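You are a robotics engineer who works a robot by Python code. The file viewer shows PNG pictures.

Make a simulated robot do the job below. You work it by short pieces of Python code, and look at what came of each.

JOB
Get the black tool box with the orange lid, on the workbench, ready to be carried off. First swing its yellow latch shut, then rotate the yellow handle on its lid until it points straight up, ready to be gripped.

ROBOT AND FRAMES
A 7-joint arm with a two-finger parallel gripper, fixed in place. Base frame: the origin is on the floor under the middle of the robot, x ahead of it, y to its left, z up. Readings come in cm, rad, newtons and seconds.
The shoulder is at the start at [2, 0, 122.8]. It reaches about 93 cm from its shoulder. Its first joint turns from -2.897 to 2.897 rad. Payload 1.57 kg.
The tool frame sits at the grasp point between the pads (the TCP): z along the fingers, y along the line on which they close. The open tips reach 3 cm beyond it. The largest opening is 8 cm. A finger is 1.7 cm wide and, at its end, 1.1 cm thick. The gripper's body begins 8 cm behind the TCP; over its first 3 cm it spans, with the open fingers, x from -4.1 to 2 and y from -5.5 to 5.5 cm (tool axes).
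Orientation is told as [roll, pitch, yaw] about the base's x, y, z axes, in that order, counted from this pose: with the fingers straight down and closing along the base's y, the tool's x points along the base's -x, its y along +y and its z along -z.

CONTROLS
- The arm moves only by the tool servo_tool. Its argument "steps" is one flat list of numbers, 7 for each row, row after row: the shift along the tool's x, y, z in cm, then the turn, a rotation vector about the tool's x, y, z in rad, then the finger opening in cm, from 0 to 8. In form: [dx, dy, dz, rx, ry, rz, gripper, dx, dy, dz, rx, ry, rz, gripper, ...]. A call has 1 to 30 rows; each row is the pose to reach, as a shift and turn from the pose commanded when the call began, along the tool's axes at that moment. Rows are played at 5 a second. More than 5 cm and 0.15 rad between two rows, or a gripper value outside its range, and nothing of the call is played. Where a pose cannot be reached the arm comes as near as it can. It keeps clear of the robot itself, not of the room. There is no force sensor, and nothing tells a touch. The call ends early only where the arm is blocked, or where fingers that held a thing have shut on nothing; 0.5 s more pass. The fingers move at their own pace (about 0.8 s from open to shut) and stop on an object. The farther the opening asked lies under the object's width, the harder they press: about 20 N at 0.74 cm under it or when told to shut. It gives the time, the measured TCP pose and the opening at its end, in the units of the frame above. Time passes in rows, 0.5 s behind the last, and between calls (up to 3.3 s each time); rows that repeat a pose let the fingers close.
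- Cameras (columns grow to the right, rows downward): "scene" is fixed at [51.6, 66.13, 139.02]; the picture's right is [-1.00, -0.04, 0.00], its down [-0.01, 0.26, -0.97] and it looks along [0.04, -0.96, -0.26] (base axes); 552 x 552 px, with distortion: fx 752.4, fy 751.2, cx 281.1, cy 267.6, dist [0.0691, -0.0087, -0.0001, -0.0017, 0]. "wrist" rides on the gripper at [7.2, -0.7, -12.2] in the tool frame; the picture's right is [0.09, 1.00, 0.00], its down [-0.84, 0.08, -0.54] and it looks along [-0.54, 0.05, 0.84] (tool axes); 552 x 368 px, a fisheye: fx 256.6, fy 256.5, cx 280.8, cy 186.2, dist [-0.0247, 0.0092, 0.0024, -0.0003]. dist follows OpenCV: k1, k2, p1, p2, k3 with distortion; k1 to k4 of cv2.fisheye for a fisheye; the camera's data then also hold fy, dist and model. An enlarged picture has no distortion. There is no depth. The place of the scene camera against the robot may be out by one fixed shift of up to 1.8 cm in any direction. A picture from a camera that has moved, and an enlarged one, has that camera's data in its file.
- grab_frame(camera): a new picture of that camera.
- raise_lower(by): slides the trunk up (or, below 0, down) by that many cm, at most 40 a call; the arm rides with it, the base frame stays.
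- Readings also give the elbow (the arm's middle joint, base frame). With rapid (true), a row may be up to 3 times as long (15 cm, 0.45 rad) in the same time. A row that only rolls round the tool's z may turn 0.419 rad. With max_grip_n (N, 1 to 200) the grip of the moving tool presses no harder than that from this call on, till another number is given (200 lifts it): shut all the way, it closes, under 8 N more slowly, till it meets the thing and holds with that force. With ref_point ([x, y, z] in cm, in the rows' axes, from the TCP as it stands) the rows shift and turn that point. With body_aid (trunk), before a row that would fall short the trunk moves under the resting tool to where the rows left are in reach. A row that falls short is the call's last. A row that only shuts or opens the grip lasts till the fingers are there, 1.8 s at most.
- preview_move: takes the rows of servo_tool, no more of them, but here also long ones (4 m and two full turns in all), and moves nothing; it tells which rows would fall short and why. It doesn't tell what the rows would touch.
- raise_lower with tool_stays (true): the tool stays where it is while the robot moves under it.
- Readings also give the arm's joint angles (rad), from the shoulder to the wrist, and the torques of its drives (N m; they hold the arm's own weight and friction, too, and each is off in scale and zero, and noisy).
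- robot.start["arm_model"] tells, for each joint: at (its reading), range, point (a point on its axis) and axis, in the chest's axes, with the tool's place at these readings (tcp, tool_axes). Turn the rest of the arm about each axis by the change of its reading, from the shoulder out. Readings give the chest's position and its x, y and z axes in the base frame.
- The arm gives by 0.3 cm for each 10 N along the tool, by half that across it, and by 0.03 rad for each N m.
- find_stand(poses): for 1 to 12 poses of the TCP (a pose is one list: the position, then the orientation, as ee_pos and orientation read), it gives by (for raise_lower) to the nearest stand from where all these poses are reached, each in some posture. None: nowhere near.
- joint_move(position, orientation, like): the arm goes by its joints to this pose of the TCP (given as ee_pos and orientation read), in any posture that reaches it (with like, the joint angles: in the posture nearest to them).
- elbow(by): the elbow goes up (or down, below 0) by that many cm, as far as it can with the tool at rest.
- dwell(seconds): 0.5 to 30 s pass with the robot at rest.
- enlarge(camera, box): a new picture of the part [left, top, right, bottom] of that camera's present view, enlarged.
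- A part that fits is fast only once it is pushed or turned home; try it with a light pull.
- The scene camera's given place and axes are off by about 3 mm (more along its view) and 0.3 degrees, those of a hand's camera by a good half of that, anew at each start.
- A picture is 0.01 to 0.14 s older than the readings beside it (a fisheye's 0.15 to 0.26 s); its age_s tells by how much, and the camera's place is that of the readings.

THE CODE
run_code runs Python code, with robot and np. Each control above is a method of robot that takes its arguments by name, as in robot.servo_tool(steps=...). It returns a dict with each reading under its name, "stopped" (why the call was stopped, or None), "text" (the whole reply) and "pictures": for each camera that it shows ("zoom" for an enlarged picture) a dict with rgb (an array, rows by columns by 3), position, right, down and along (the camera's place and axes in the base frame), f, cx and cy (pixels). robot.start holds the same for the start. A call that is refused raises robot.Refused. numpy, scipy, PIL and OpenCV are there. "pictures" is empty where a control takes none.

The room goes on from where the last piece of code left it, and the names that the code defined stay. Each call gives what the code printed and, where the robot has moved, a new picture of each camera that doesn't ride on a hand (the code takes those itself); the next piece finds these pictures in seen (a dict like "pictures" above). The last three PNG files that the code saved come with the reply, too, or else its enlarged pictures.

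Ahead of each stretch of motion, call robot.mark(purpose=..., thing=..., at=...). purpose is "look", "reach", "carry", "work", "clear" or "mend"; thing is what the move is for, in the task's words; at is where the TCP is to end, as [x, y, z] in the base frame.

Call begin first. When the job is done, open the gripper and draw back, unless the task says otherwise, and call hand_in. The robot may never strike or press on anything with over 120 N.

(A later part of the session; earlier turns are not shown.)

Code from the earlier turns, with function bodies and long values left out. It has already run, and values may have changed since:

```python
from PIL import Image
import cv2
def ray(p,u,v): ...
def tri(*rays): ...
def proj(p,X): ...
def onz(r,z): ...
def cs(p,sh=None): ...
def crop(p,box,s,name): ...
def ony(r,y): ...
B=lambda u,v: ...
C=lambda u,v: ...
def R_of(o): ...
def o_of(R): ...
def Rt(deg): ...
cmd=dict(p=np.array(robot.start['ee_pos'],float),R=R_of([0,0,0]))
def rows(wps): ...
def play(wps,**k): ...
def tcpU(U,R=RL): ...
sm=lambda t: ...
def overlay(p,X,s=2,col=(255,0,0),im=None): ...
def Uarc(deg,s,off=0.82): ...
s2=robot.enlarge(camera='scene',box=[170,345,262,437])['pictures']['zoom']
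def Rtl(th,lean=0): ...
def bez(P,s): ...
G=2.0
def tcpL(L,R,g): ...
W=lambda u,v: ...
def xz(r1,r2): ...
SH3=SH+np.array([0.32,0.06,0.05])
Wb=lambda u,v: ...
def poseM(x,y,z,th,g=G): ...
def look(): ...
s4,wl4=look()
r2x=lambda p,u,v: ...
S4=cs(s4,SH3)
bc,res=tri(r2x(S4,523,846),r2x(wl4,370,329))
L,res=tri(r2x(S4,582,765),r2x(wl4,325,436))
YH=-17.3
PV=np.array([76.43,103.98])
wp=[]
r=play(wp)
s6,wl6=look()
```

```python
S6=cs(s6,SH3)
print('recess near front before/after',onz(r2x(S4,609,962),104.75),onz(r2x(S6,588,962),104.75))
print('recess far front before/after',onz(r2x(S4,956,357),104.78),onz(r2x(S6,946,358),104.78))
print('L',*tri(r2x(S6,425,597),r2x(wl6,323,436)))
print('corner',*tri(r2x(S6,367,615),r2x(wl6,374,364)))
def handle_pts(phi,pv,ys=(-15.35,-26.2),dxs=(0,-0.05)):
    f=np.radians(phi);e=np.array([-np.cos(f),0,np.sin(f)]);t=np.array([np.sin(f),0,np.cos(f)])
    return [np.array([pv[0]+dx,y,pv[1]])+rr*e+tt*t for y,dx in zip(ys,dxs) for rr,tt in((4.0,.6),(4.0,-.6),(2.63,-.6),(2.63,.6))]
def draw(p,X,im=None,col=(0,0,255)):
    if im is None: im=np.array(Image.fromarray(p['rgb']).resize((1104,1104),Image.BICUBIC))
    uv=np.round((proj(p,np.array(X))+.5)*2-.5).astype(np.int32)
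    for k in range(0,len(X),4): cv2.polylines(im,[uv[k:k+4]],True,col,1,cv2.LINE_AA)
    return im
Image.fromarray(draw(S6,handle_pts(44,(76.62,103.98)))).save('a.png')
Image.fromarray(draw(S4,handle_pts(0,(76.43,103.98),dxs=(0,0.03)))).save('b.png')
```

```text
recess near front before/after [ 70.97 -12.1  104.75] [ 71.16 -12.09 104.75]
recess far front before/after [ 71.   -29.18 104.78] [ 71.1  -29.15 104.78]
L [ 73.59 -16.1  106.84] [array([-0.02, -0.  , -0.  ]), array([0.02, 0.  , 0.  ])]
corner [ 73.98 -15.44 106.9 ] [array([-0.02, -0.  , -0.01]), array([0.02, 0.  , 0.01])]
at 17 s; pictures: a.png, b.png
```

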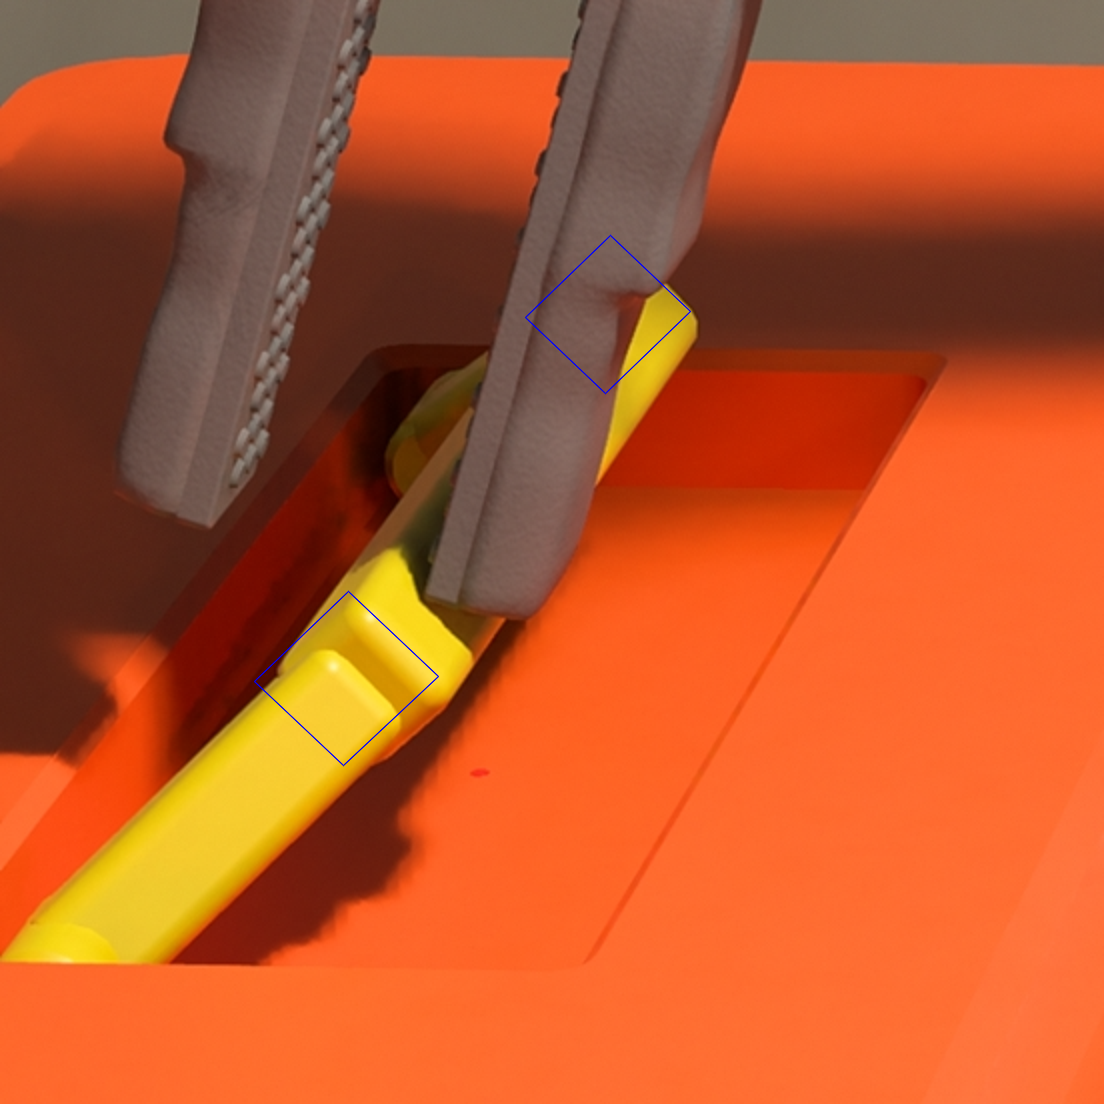

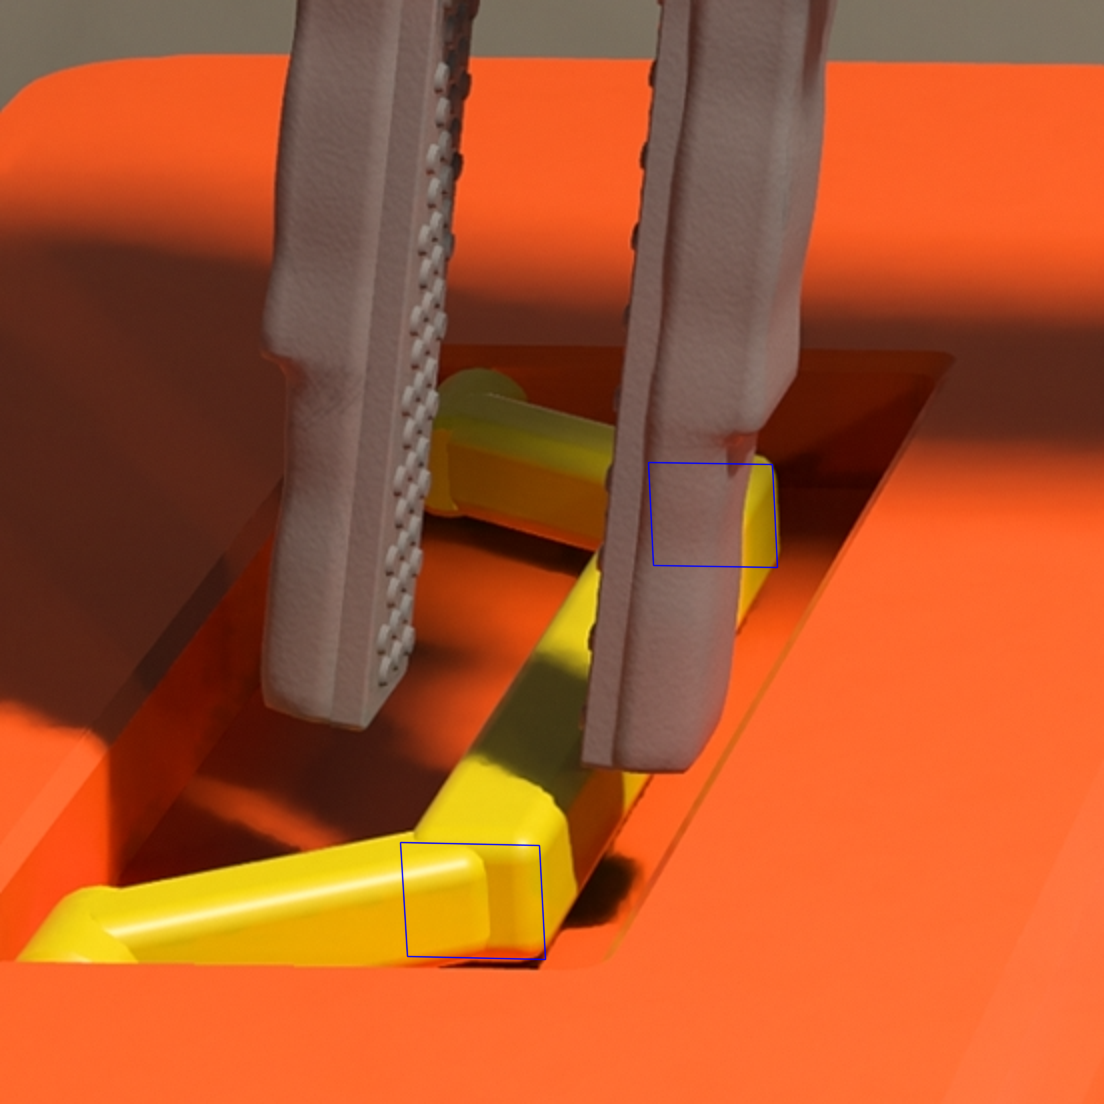

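```python
PV=np.array([76.60,103.98])
wp=[]
for psi in (49,54,60,66,72,78,84,88.5,91.3,92.5):
    s=(psi-46.4)/46.1;a=np.radians(psi);th=17.5+4.5*s
    rel=max(0,psi-2.7+th-90);rr=3.91+0.05*s+0.55*np.sin(np.radians(rel))
    x=PV[0]-rr*np.cos(a);z=PV[1]+rr*np.sin(a)
    print(psi,round(x,2),round(z,2),round(th,1));wp.append(poseM(x,YH,z,th))
print(robot.preview_move(steps=rows(wp))['text'])
robot.mark(purpose='work',thing='yellow handle',at=[float(v) for v in wp[-1][0]])
r=play(wp);r7=r
s7=robot.enlarge(camera='scene',box=[65,290,157,382])['pictures']['zoom']
wl7=robot.enlarge(camera='wrist',box=[190,50,350,210])['pictures']['zoom']
Image.fromarray(draw(cs(s7,SH3),handle_pts(90,(76.60,103.98),ys=(-15.5,-26.3)))).save('a.png')
Image.fromarray(draw(wl7,handle_pts(90,(76.60,103.98),ys=(-15.35,)))).save('b.png')
```

```text
49 74.03 106.93 17.8
54 74.3 107.15 18.2
60 74.64 107.38 18.8
66 75.0 107.57 19.4
72 75.38 107.73 20.0
78 75.77 107.89 20.6
84 76.17 108.03 21.2
88.5 76.49 108.1 21.6
91.3 76.69 108.13 21.9
92.5 76.78 108.14 22.0
every row is in reach
t: 19.3
ee_pos: [76.46, -17.18, 111.29]
orientation: [0.381, -0.002, -1.572]
width: 1.99
joint angles: [0.515, 1.299, 1.114, 0.597, 2.087, -1.175, -1.553]
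joint torques: [0.8, -17.21, 3.53, -3.24, 0.08, 0.34, -0.11]
elbow: [34.01, -14.76, 130.99]
joints allow a turn about the tool's z of: [4.712, -1.396]
trunk travel left (down, up): [-40.8, 7.2]
chest position: [0.01, 0.08, 122.65]
chest axes: [[1.0, 0.0, 0.0003], [0.0, 1.0, 0.0], [-0.0003, 0.0, 1.0]]
cmd [ 76.33 -17.3  111.08] [0.384, 0.0, -1.571]
at 19 s; pictures: scene, a.png, b.png
```

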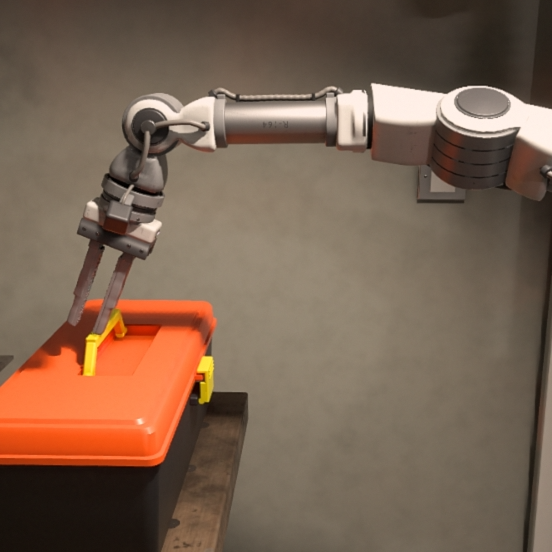

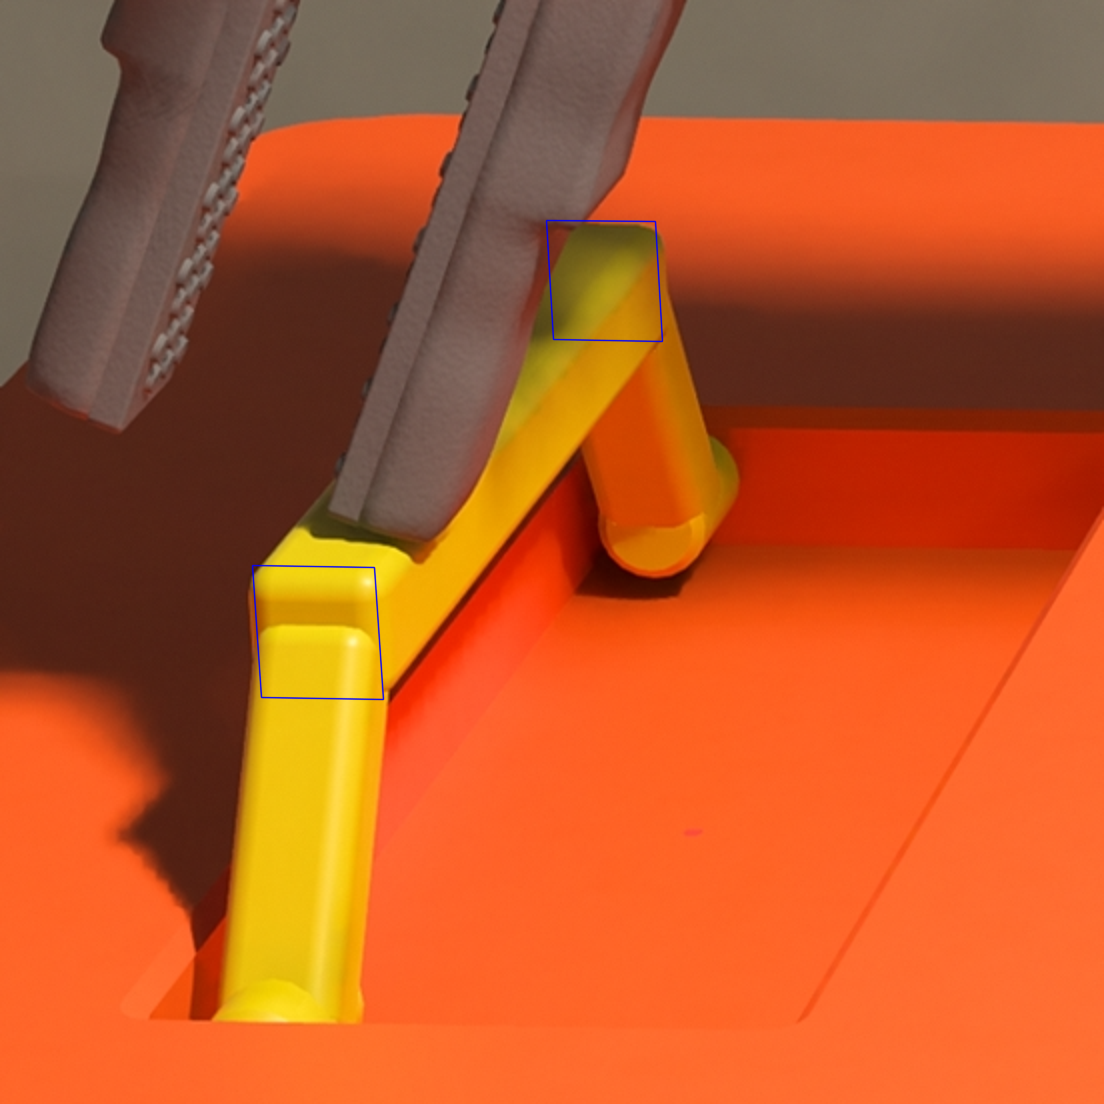

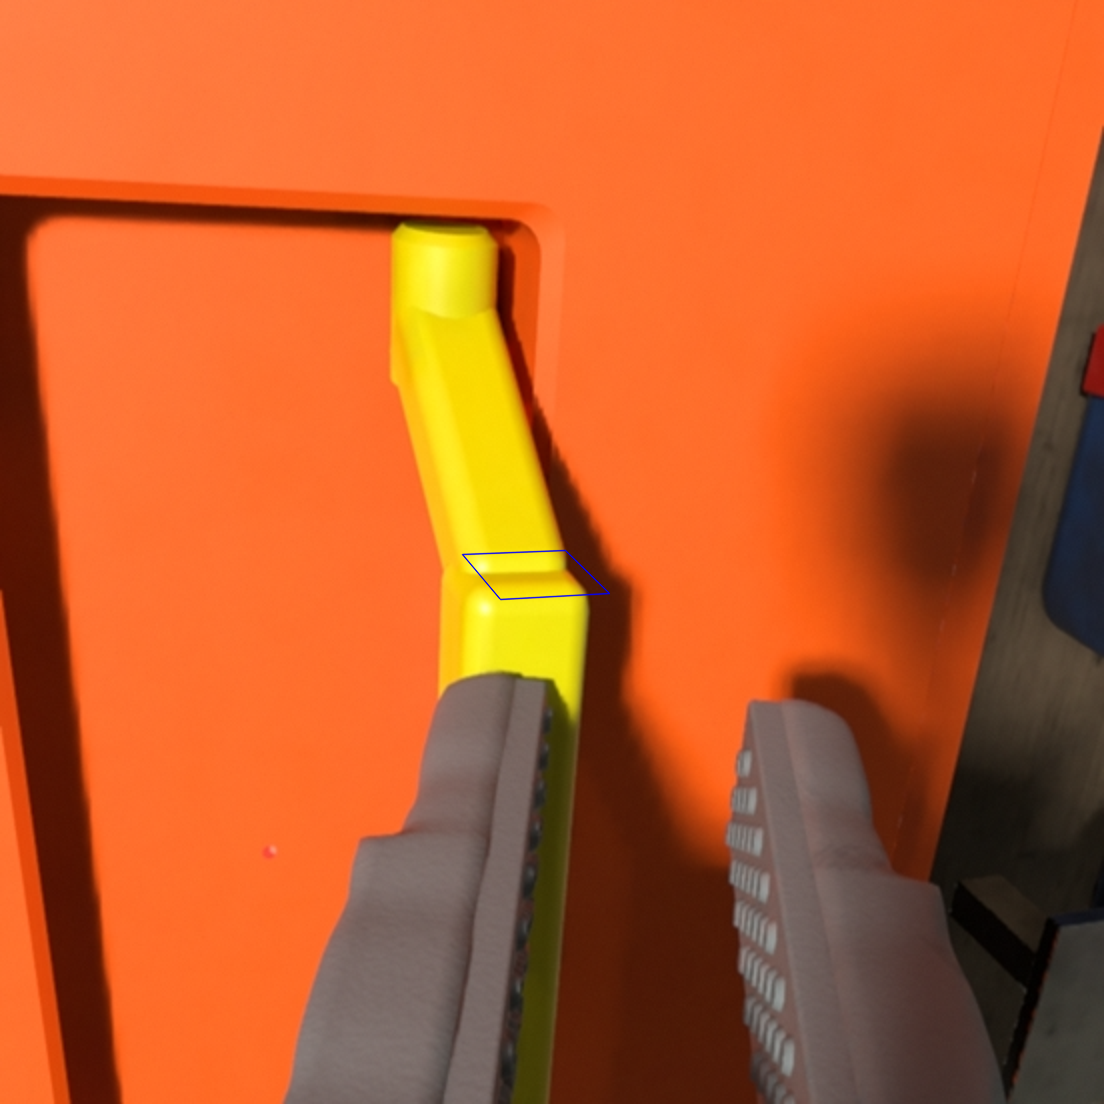

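```python
S7=cs(s7,SH3)
pv=onz(r2x(wl7,444,260),103.98);bt=onz(r2x(wl7,534,625),107.95);print(pv,bt,'tilt deg',np.degrees(np.arctan2(bt[0]-pv[0],3.97)))
pv=ony(r2x(S7,651,527),-27.5);bt=ony(r2x(S7,607,226),-26.2);print(pv,bt,'tilt deg',np.degrees(np.arctan2(bt[0]-pv[0],bt[2]-pv[2])))
```

```text
[ 76.48 -12.82 103.98] [ 76.4  -15.66 107.95] tilt deg -1.2015654499162567
[ 76.51 -27.5  104.  ] [ 76.45 -26.2  107.94] tilt deg -0.9289421520595362
at 19 s; pictures: none, as the robot has not moved
```

```python
p0=cmd['p'].copy();pe=p0+[-13,0,11]
CP=[p0,p0+[0.2,0,3],p0+[0,0,7],p0+[-6,0,10],pe]
N=12;wp=[]
for i in range(1,N+1):
    s=sm(i/N);wp.append((bez(CP,s),Rt(22+8*s),G if i<5 else 8))
t=robot.preview_move(steps=rows(wp))['text'];print(t)
if 'every row' in t:
    robot.mark(purpose='clear',thing='yellow handle',at=[float(v) for v in pe])
    r=play(wp)
    s8=robot.enlarge(camera='scene',box=[65,290,157,382])['pictures']['zoom']
    l8=robot.enlarge(camera='scene',box=[170,345,262,437])['pictures']['zoom']
    w8=robot.grab_frame(camera='wrist')['pictures']['wrist']
    Image.fromarray(draw(cs(s8,SH3),handle_pts(90,(76.60,103.98),ys=(-15.5,-26.3)))).save('a.png')
    Image.fromarray(np.hstack([s2['rgb'],l8['rgb']])).save('b.png')
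    Image.fromarray(w8['rgb']).resize((1104,736),Image.LANCZOS).save('c.png')
```

```text
every row is in reach
t: 22.0
ee_pos: [63.34, -17.01, 122.17]
orientation: [0.524, -0.004, -1.571]
width: 7.99
joint angles: [1.054, 0.864, 1.26, 1.489, 2.15, -0.888, -1.251]
joint torques: [1.09, -13.05, 5.89, -5.42, -0.07, 0.42, -0.15]
elbow: [18.74, -23.0, 145.62]
joints allow a turn about the tool's z of: [4.538, -1.745]
trunk travel left (down, up): [-40.8, 7.2]
chest position: [0.07, 0.04, 122.75]
chest axes: [[1.0, 0.0, 0.0], [0.0, 1.0, 0.0], [0.0, 0.0, 1.0]]
cmd [ 63.33 -17.3  122.08] [0.524, 0.0, -1.571]
at 22 s; pictures: scene, a.png, b.png, c.png
```

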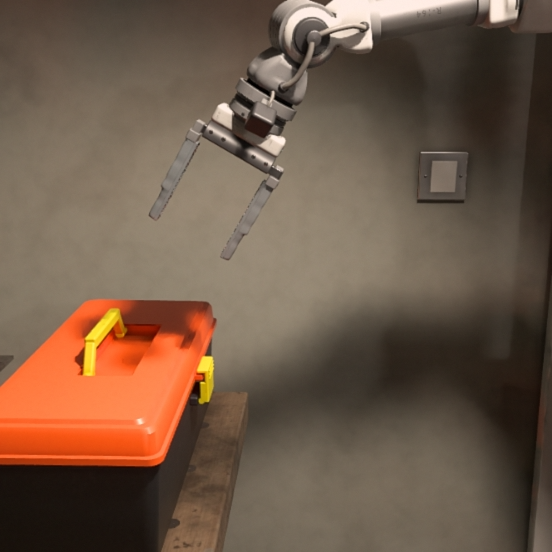

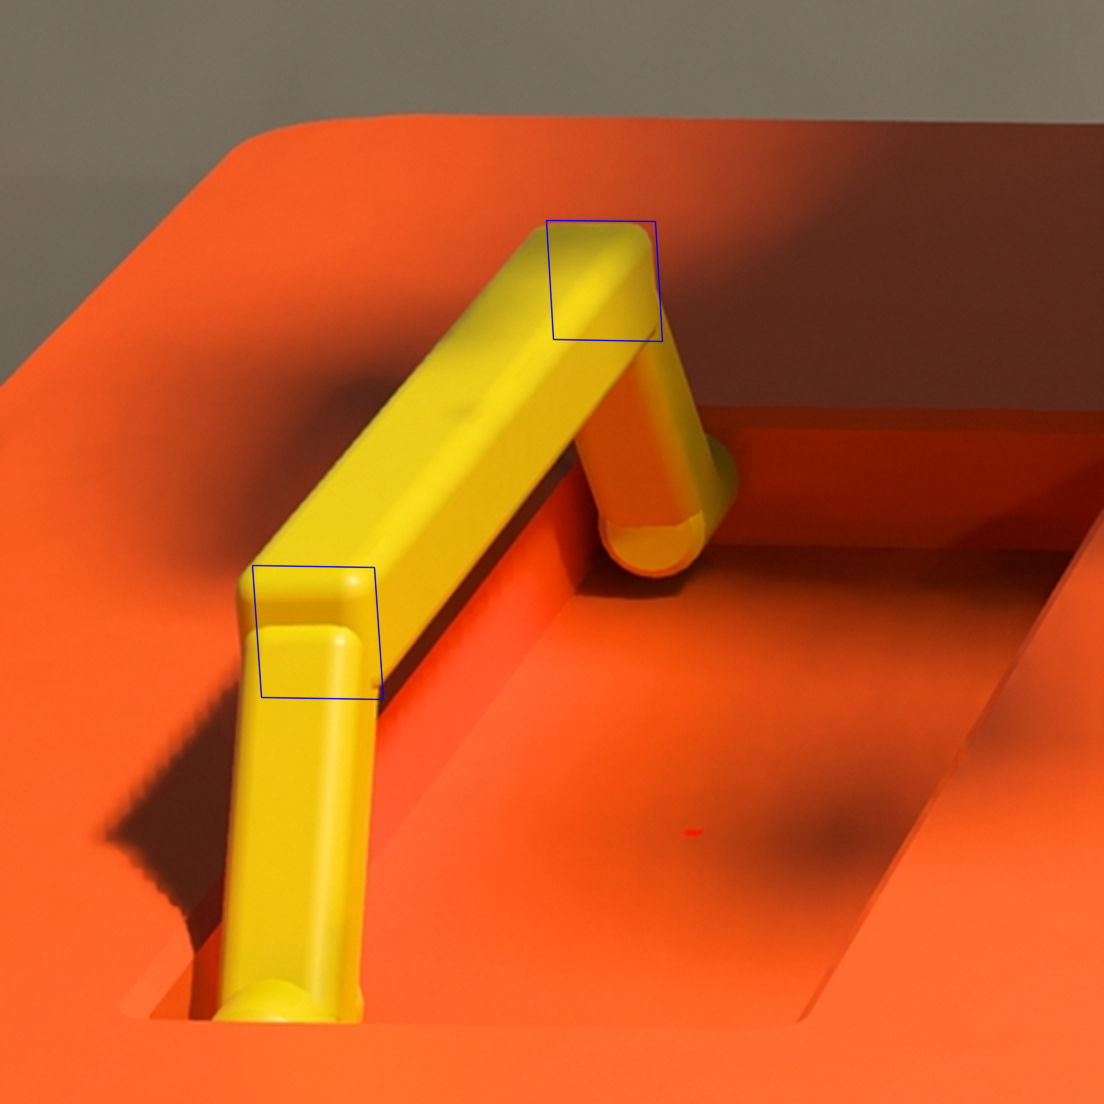

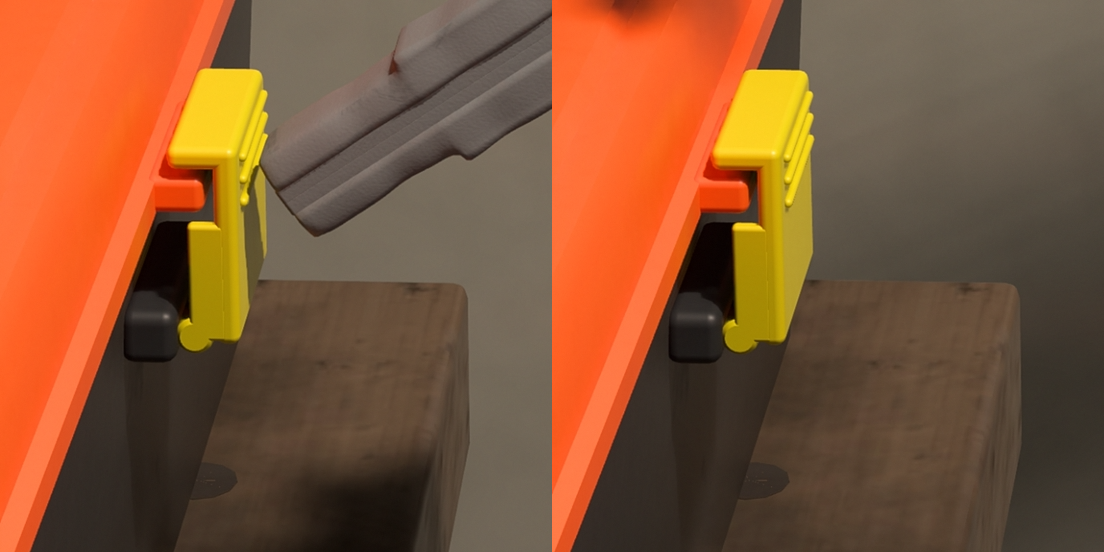

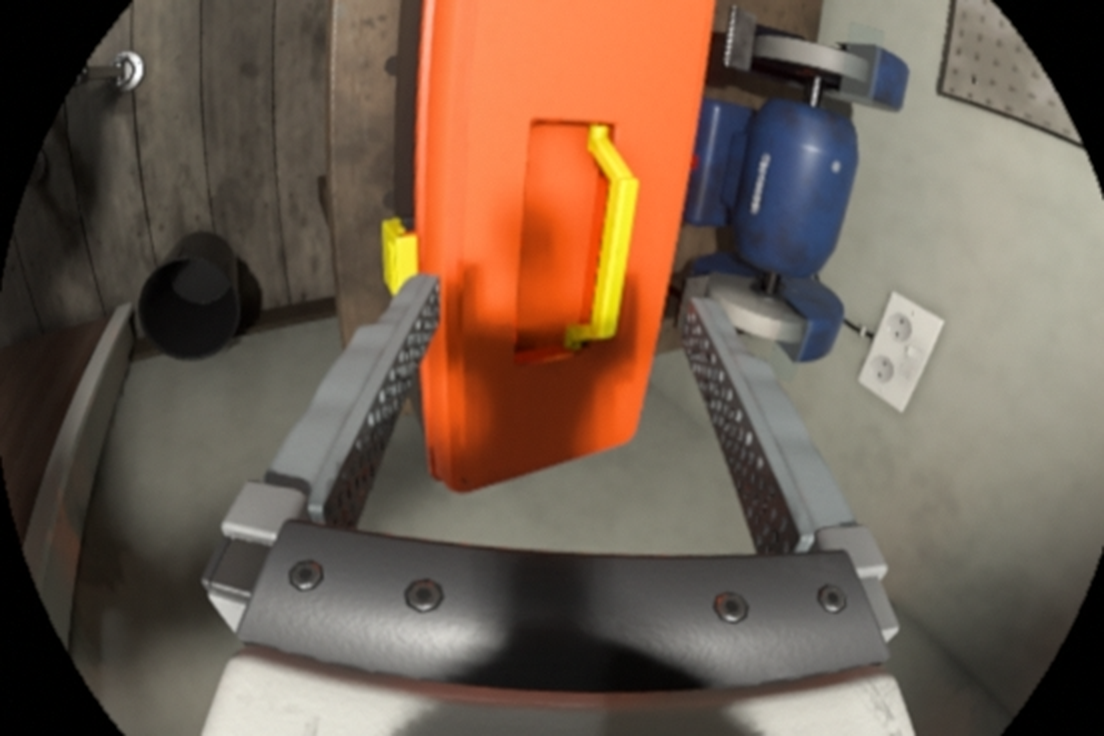

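```python
S8=cs(s8,SH3);L8=cs(l8,SH3)
pv=ony(r2x(S8,651,527),-27.5);bt=ony(r2x(S8,596,226),-26.2);print('handle tilt',np.degrees(np.arctan2(bt[0]-pv[0],bt[2]-pv[2])))
im=l8['rgb'].astype(int);ye=(im[...,0]-im[...,2]>110)&(im[...,1]>120)
E=[ony(ray(L8,np.where(ye[v])[0].max(),v),-23.6) for v in range(150,245,5)];E=np.array(E)
print('latch tilt',np.degrees(np.arctan(np.polyfit(E[:,2],E[:,0],1)[0])))
a=ony(ray(L8,758-552,170),-19.3);b=ony(ray(L8,767-552,335),-19.3);print(a,b,np.degrees(np.arctan2(a[0]-b[0],a[2]-b[2])))
crop(l8,(100,50,300,380),4,'a.png')
```

```text
handle tilt 0.8269859381399924
latch tilt -0.5183919324181585
[ 64.08 -19.3  102.03] [ 63.99 -19.3   98.36] 1.4057757933529043
at 22 s; pictures: a.png
```

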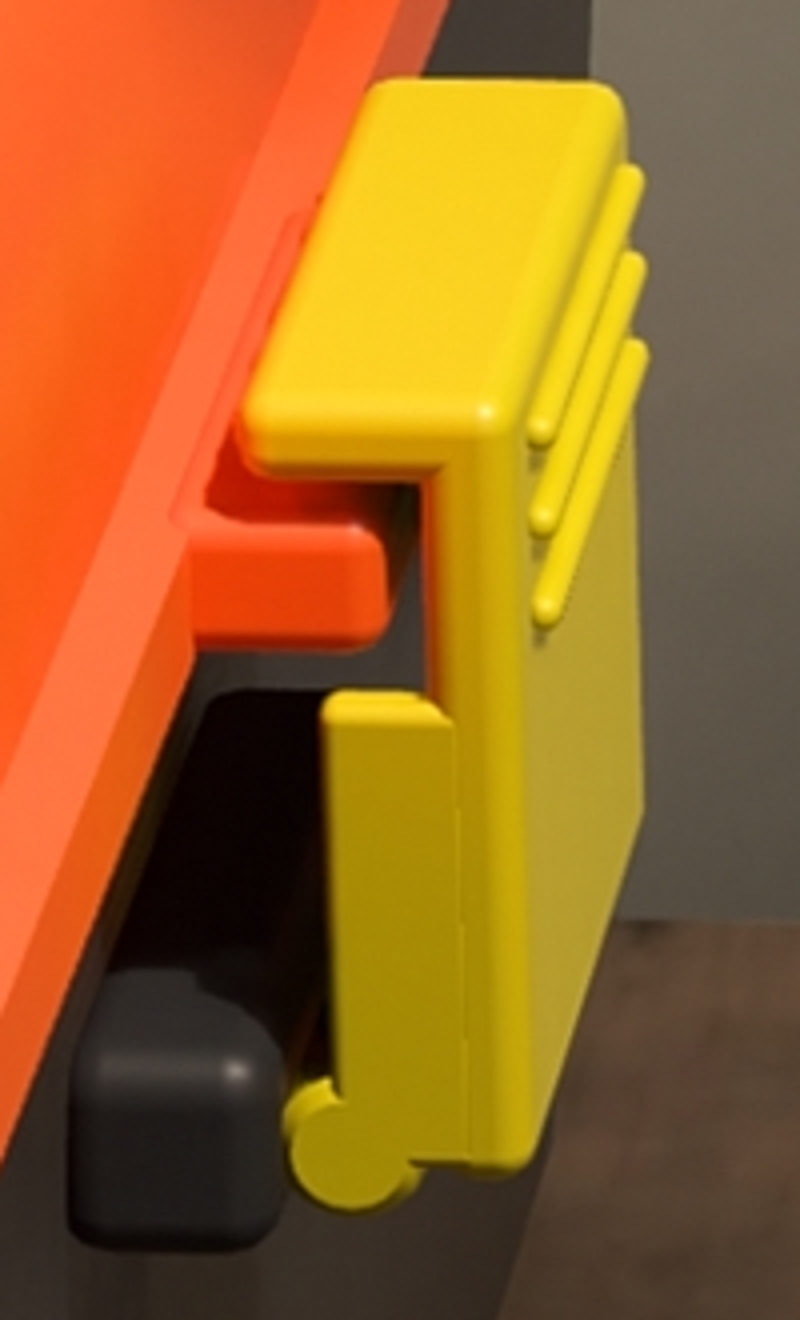

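Request:
hand_in()

```text
Handed in.
```

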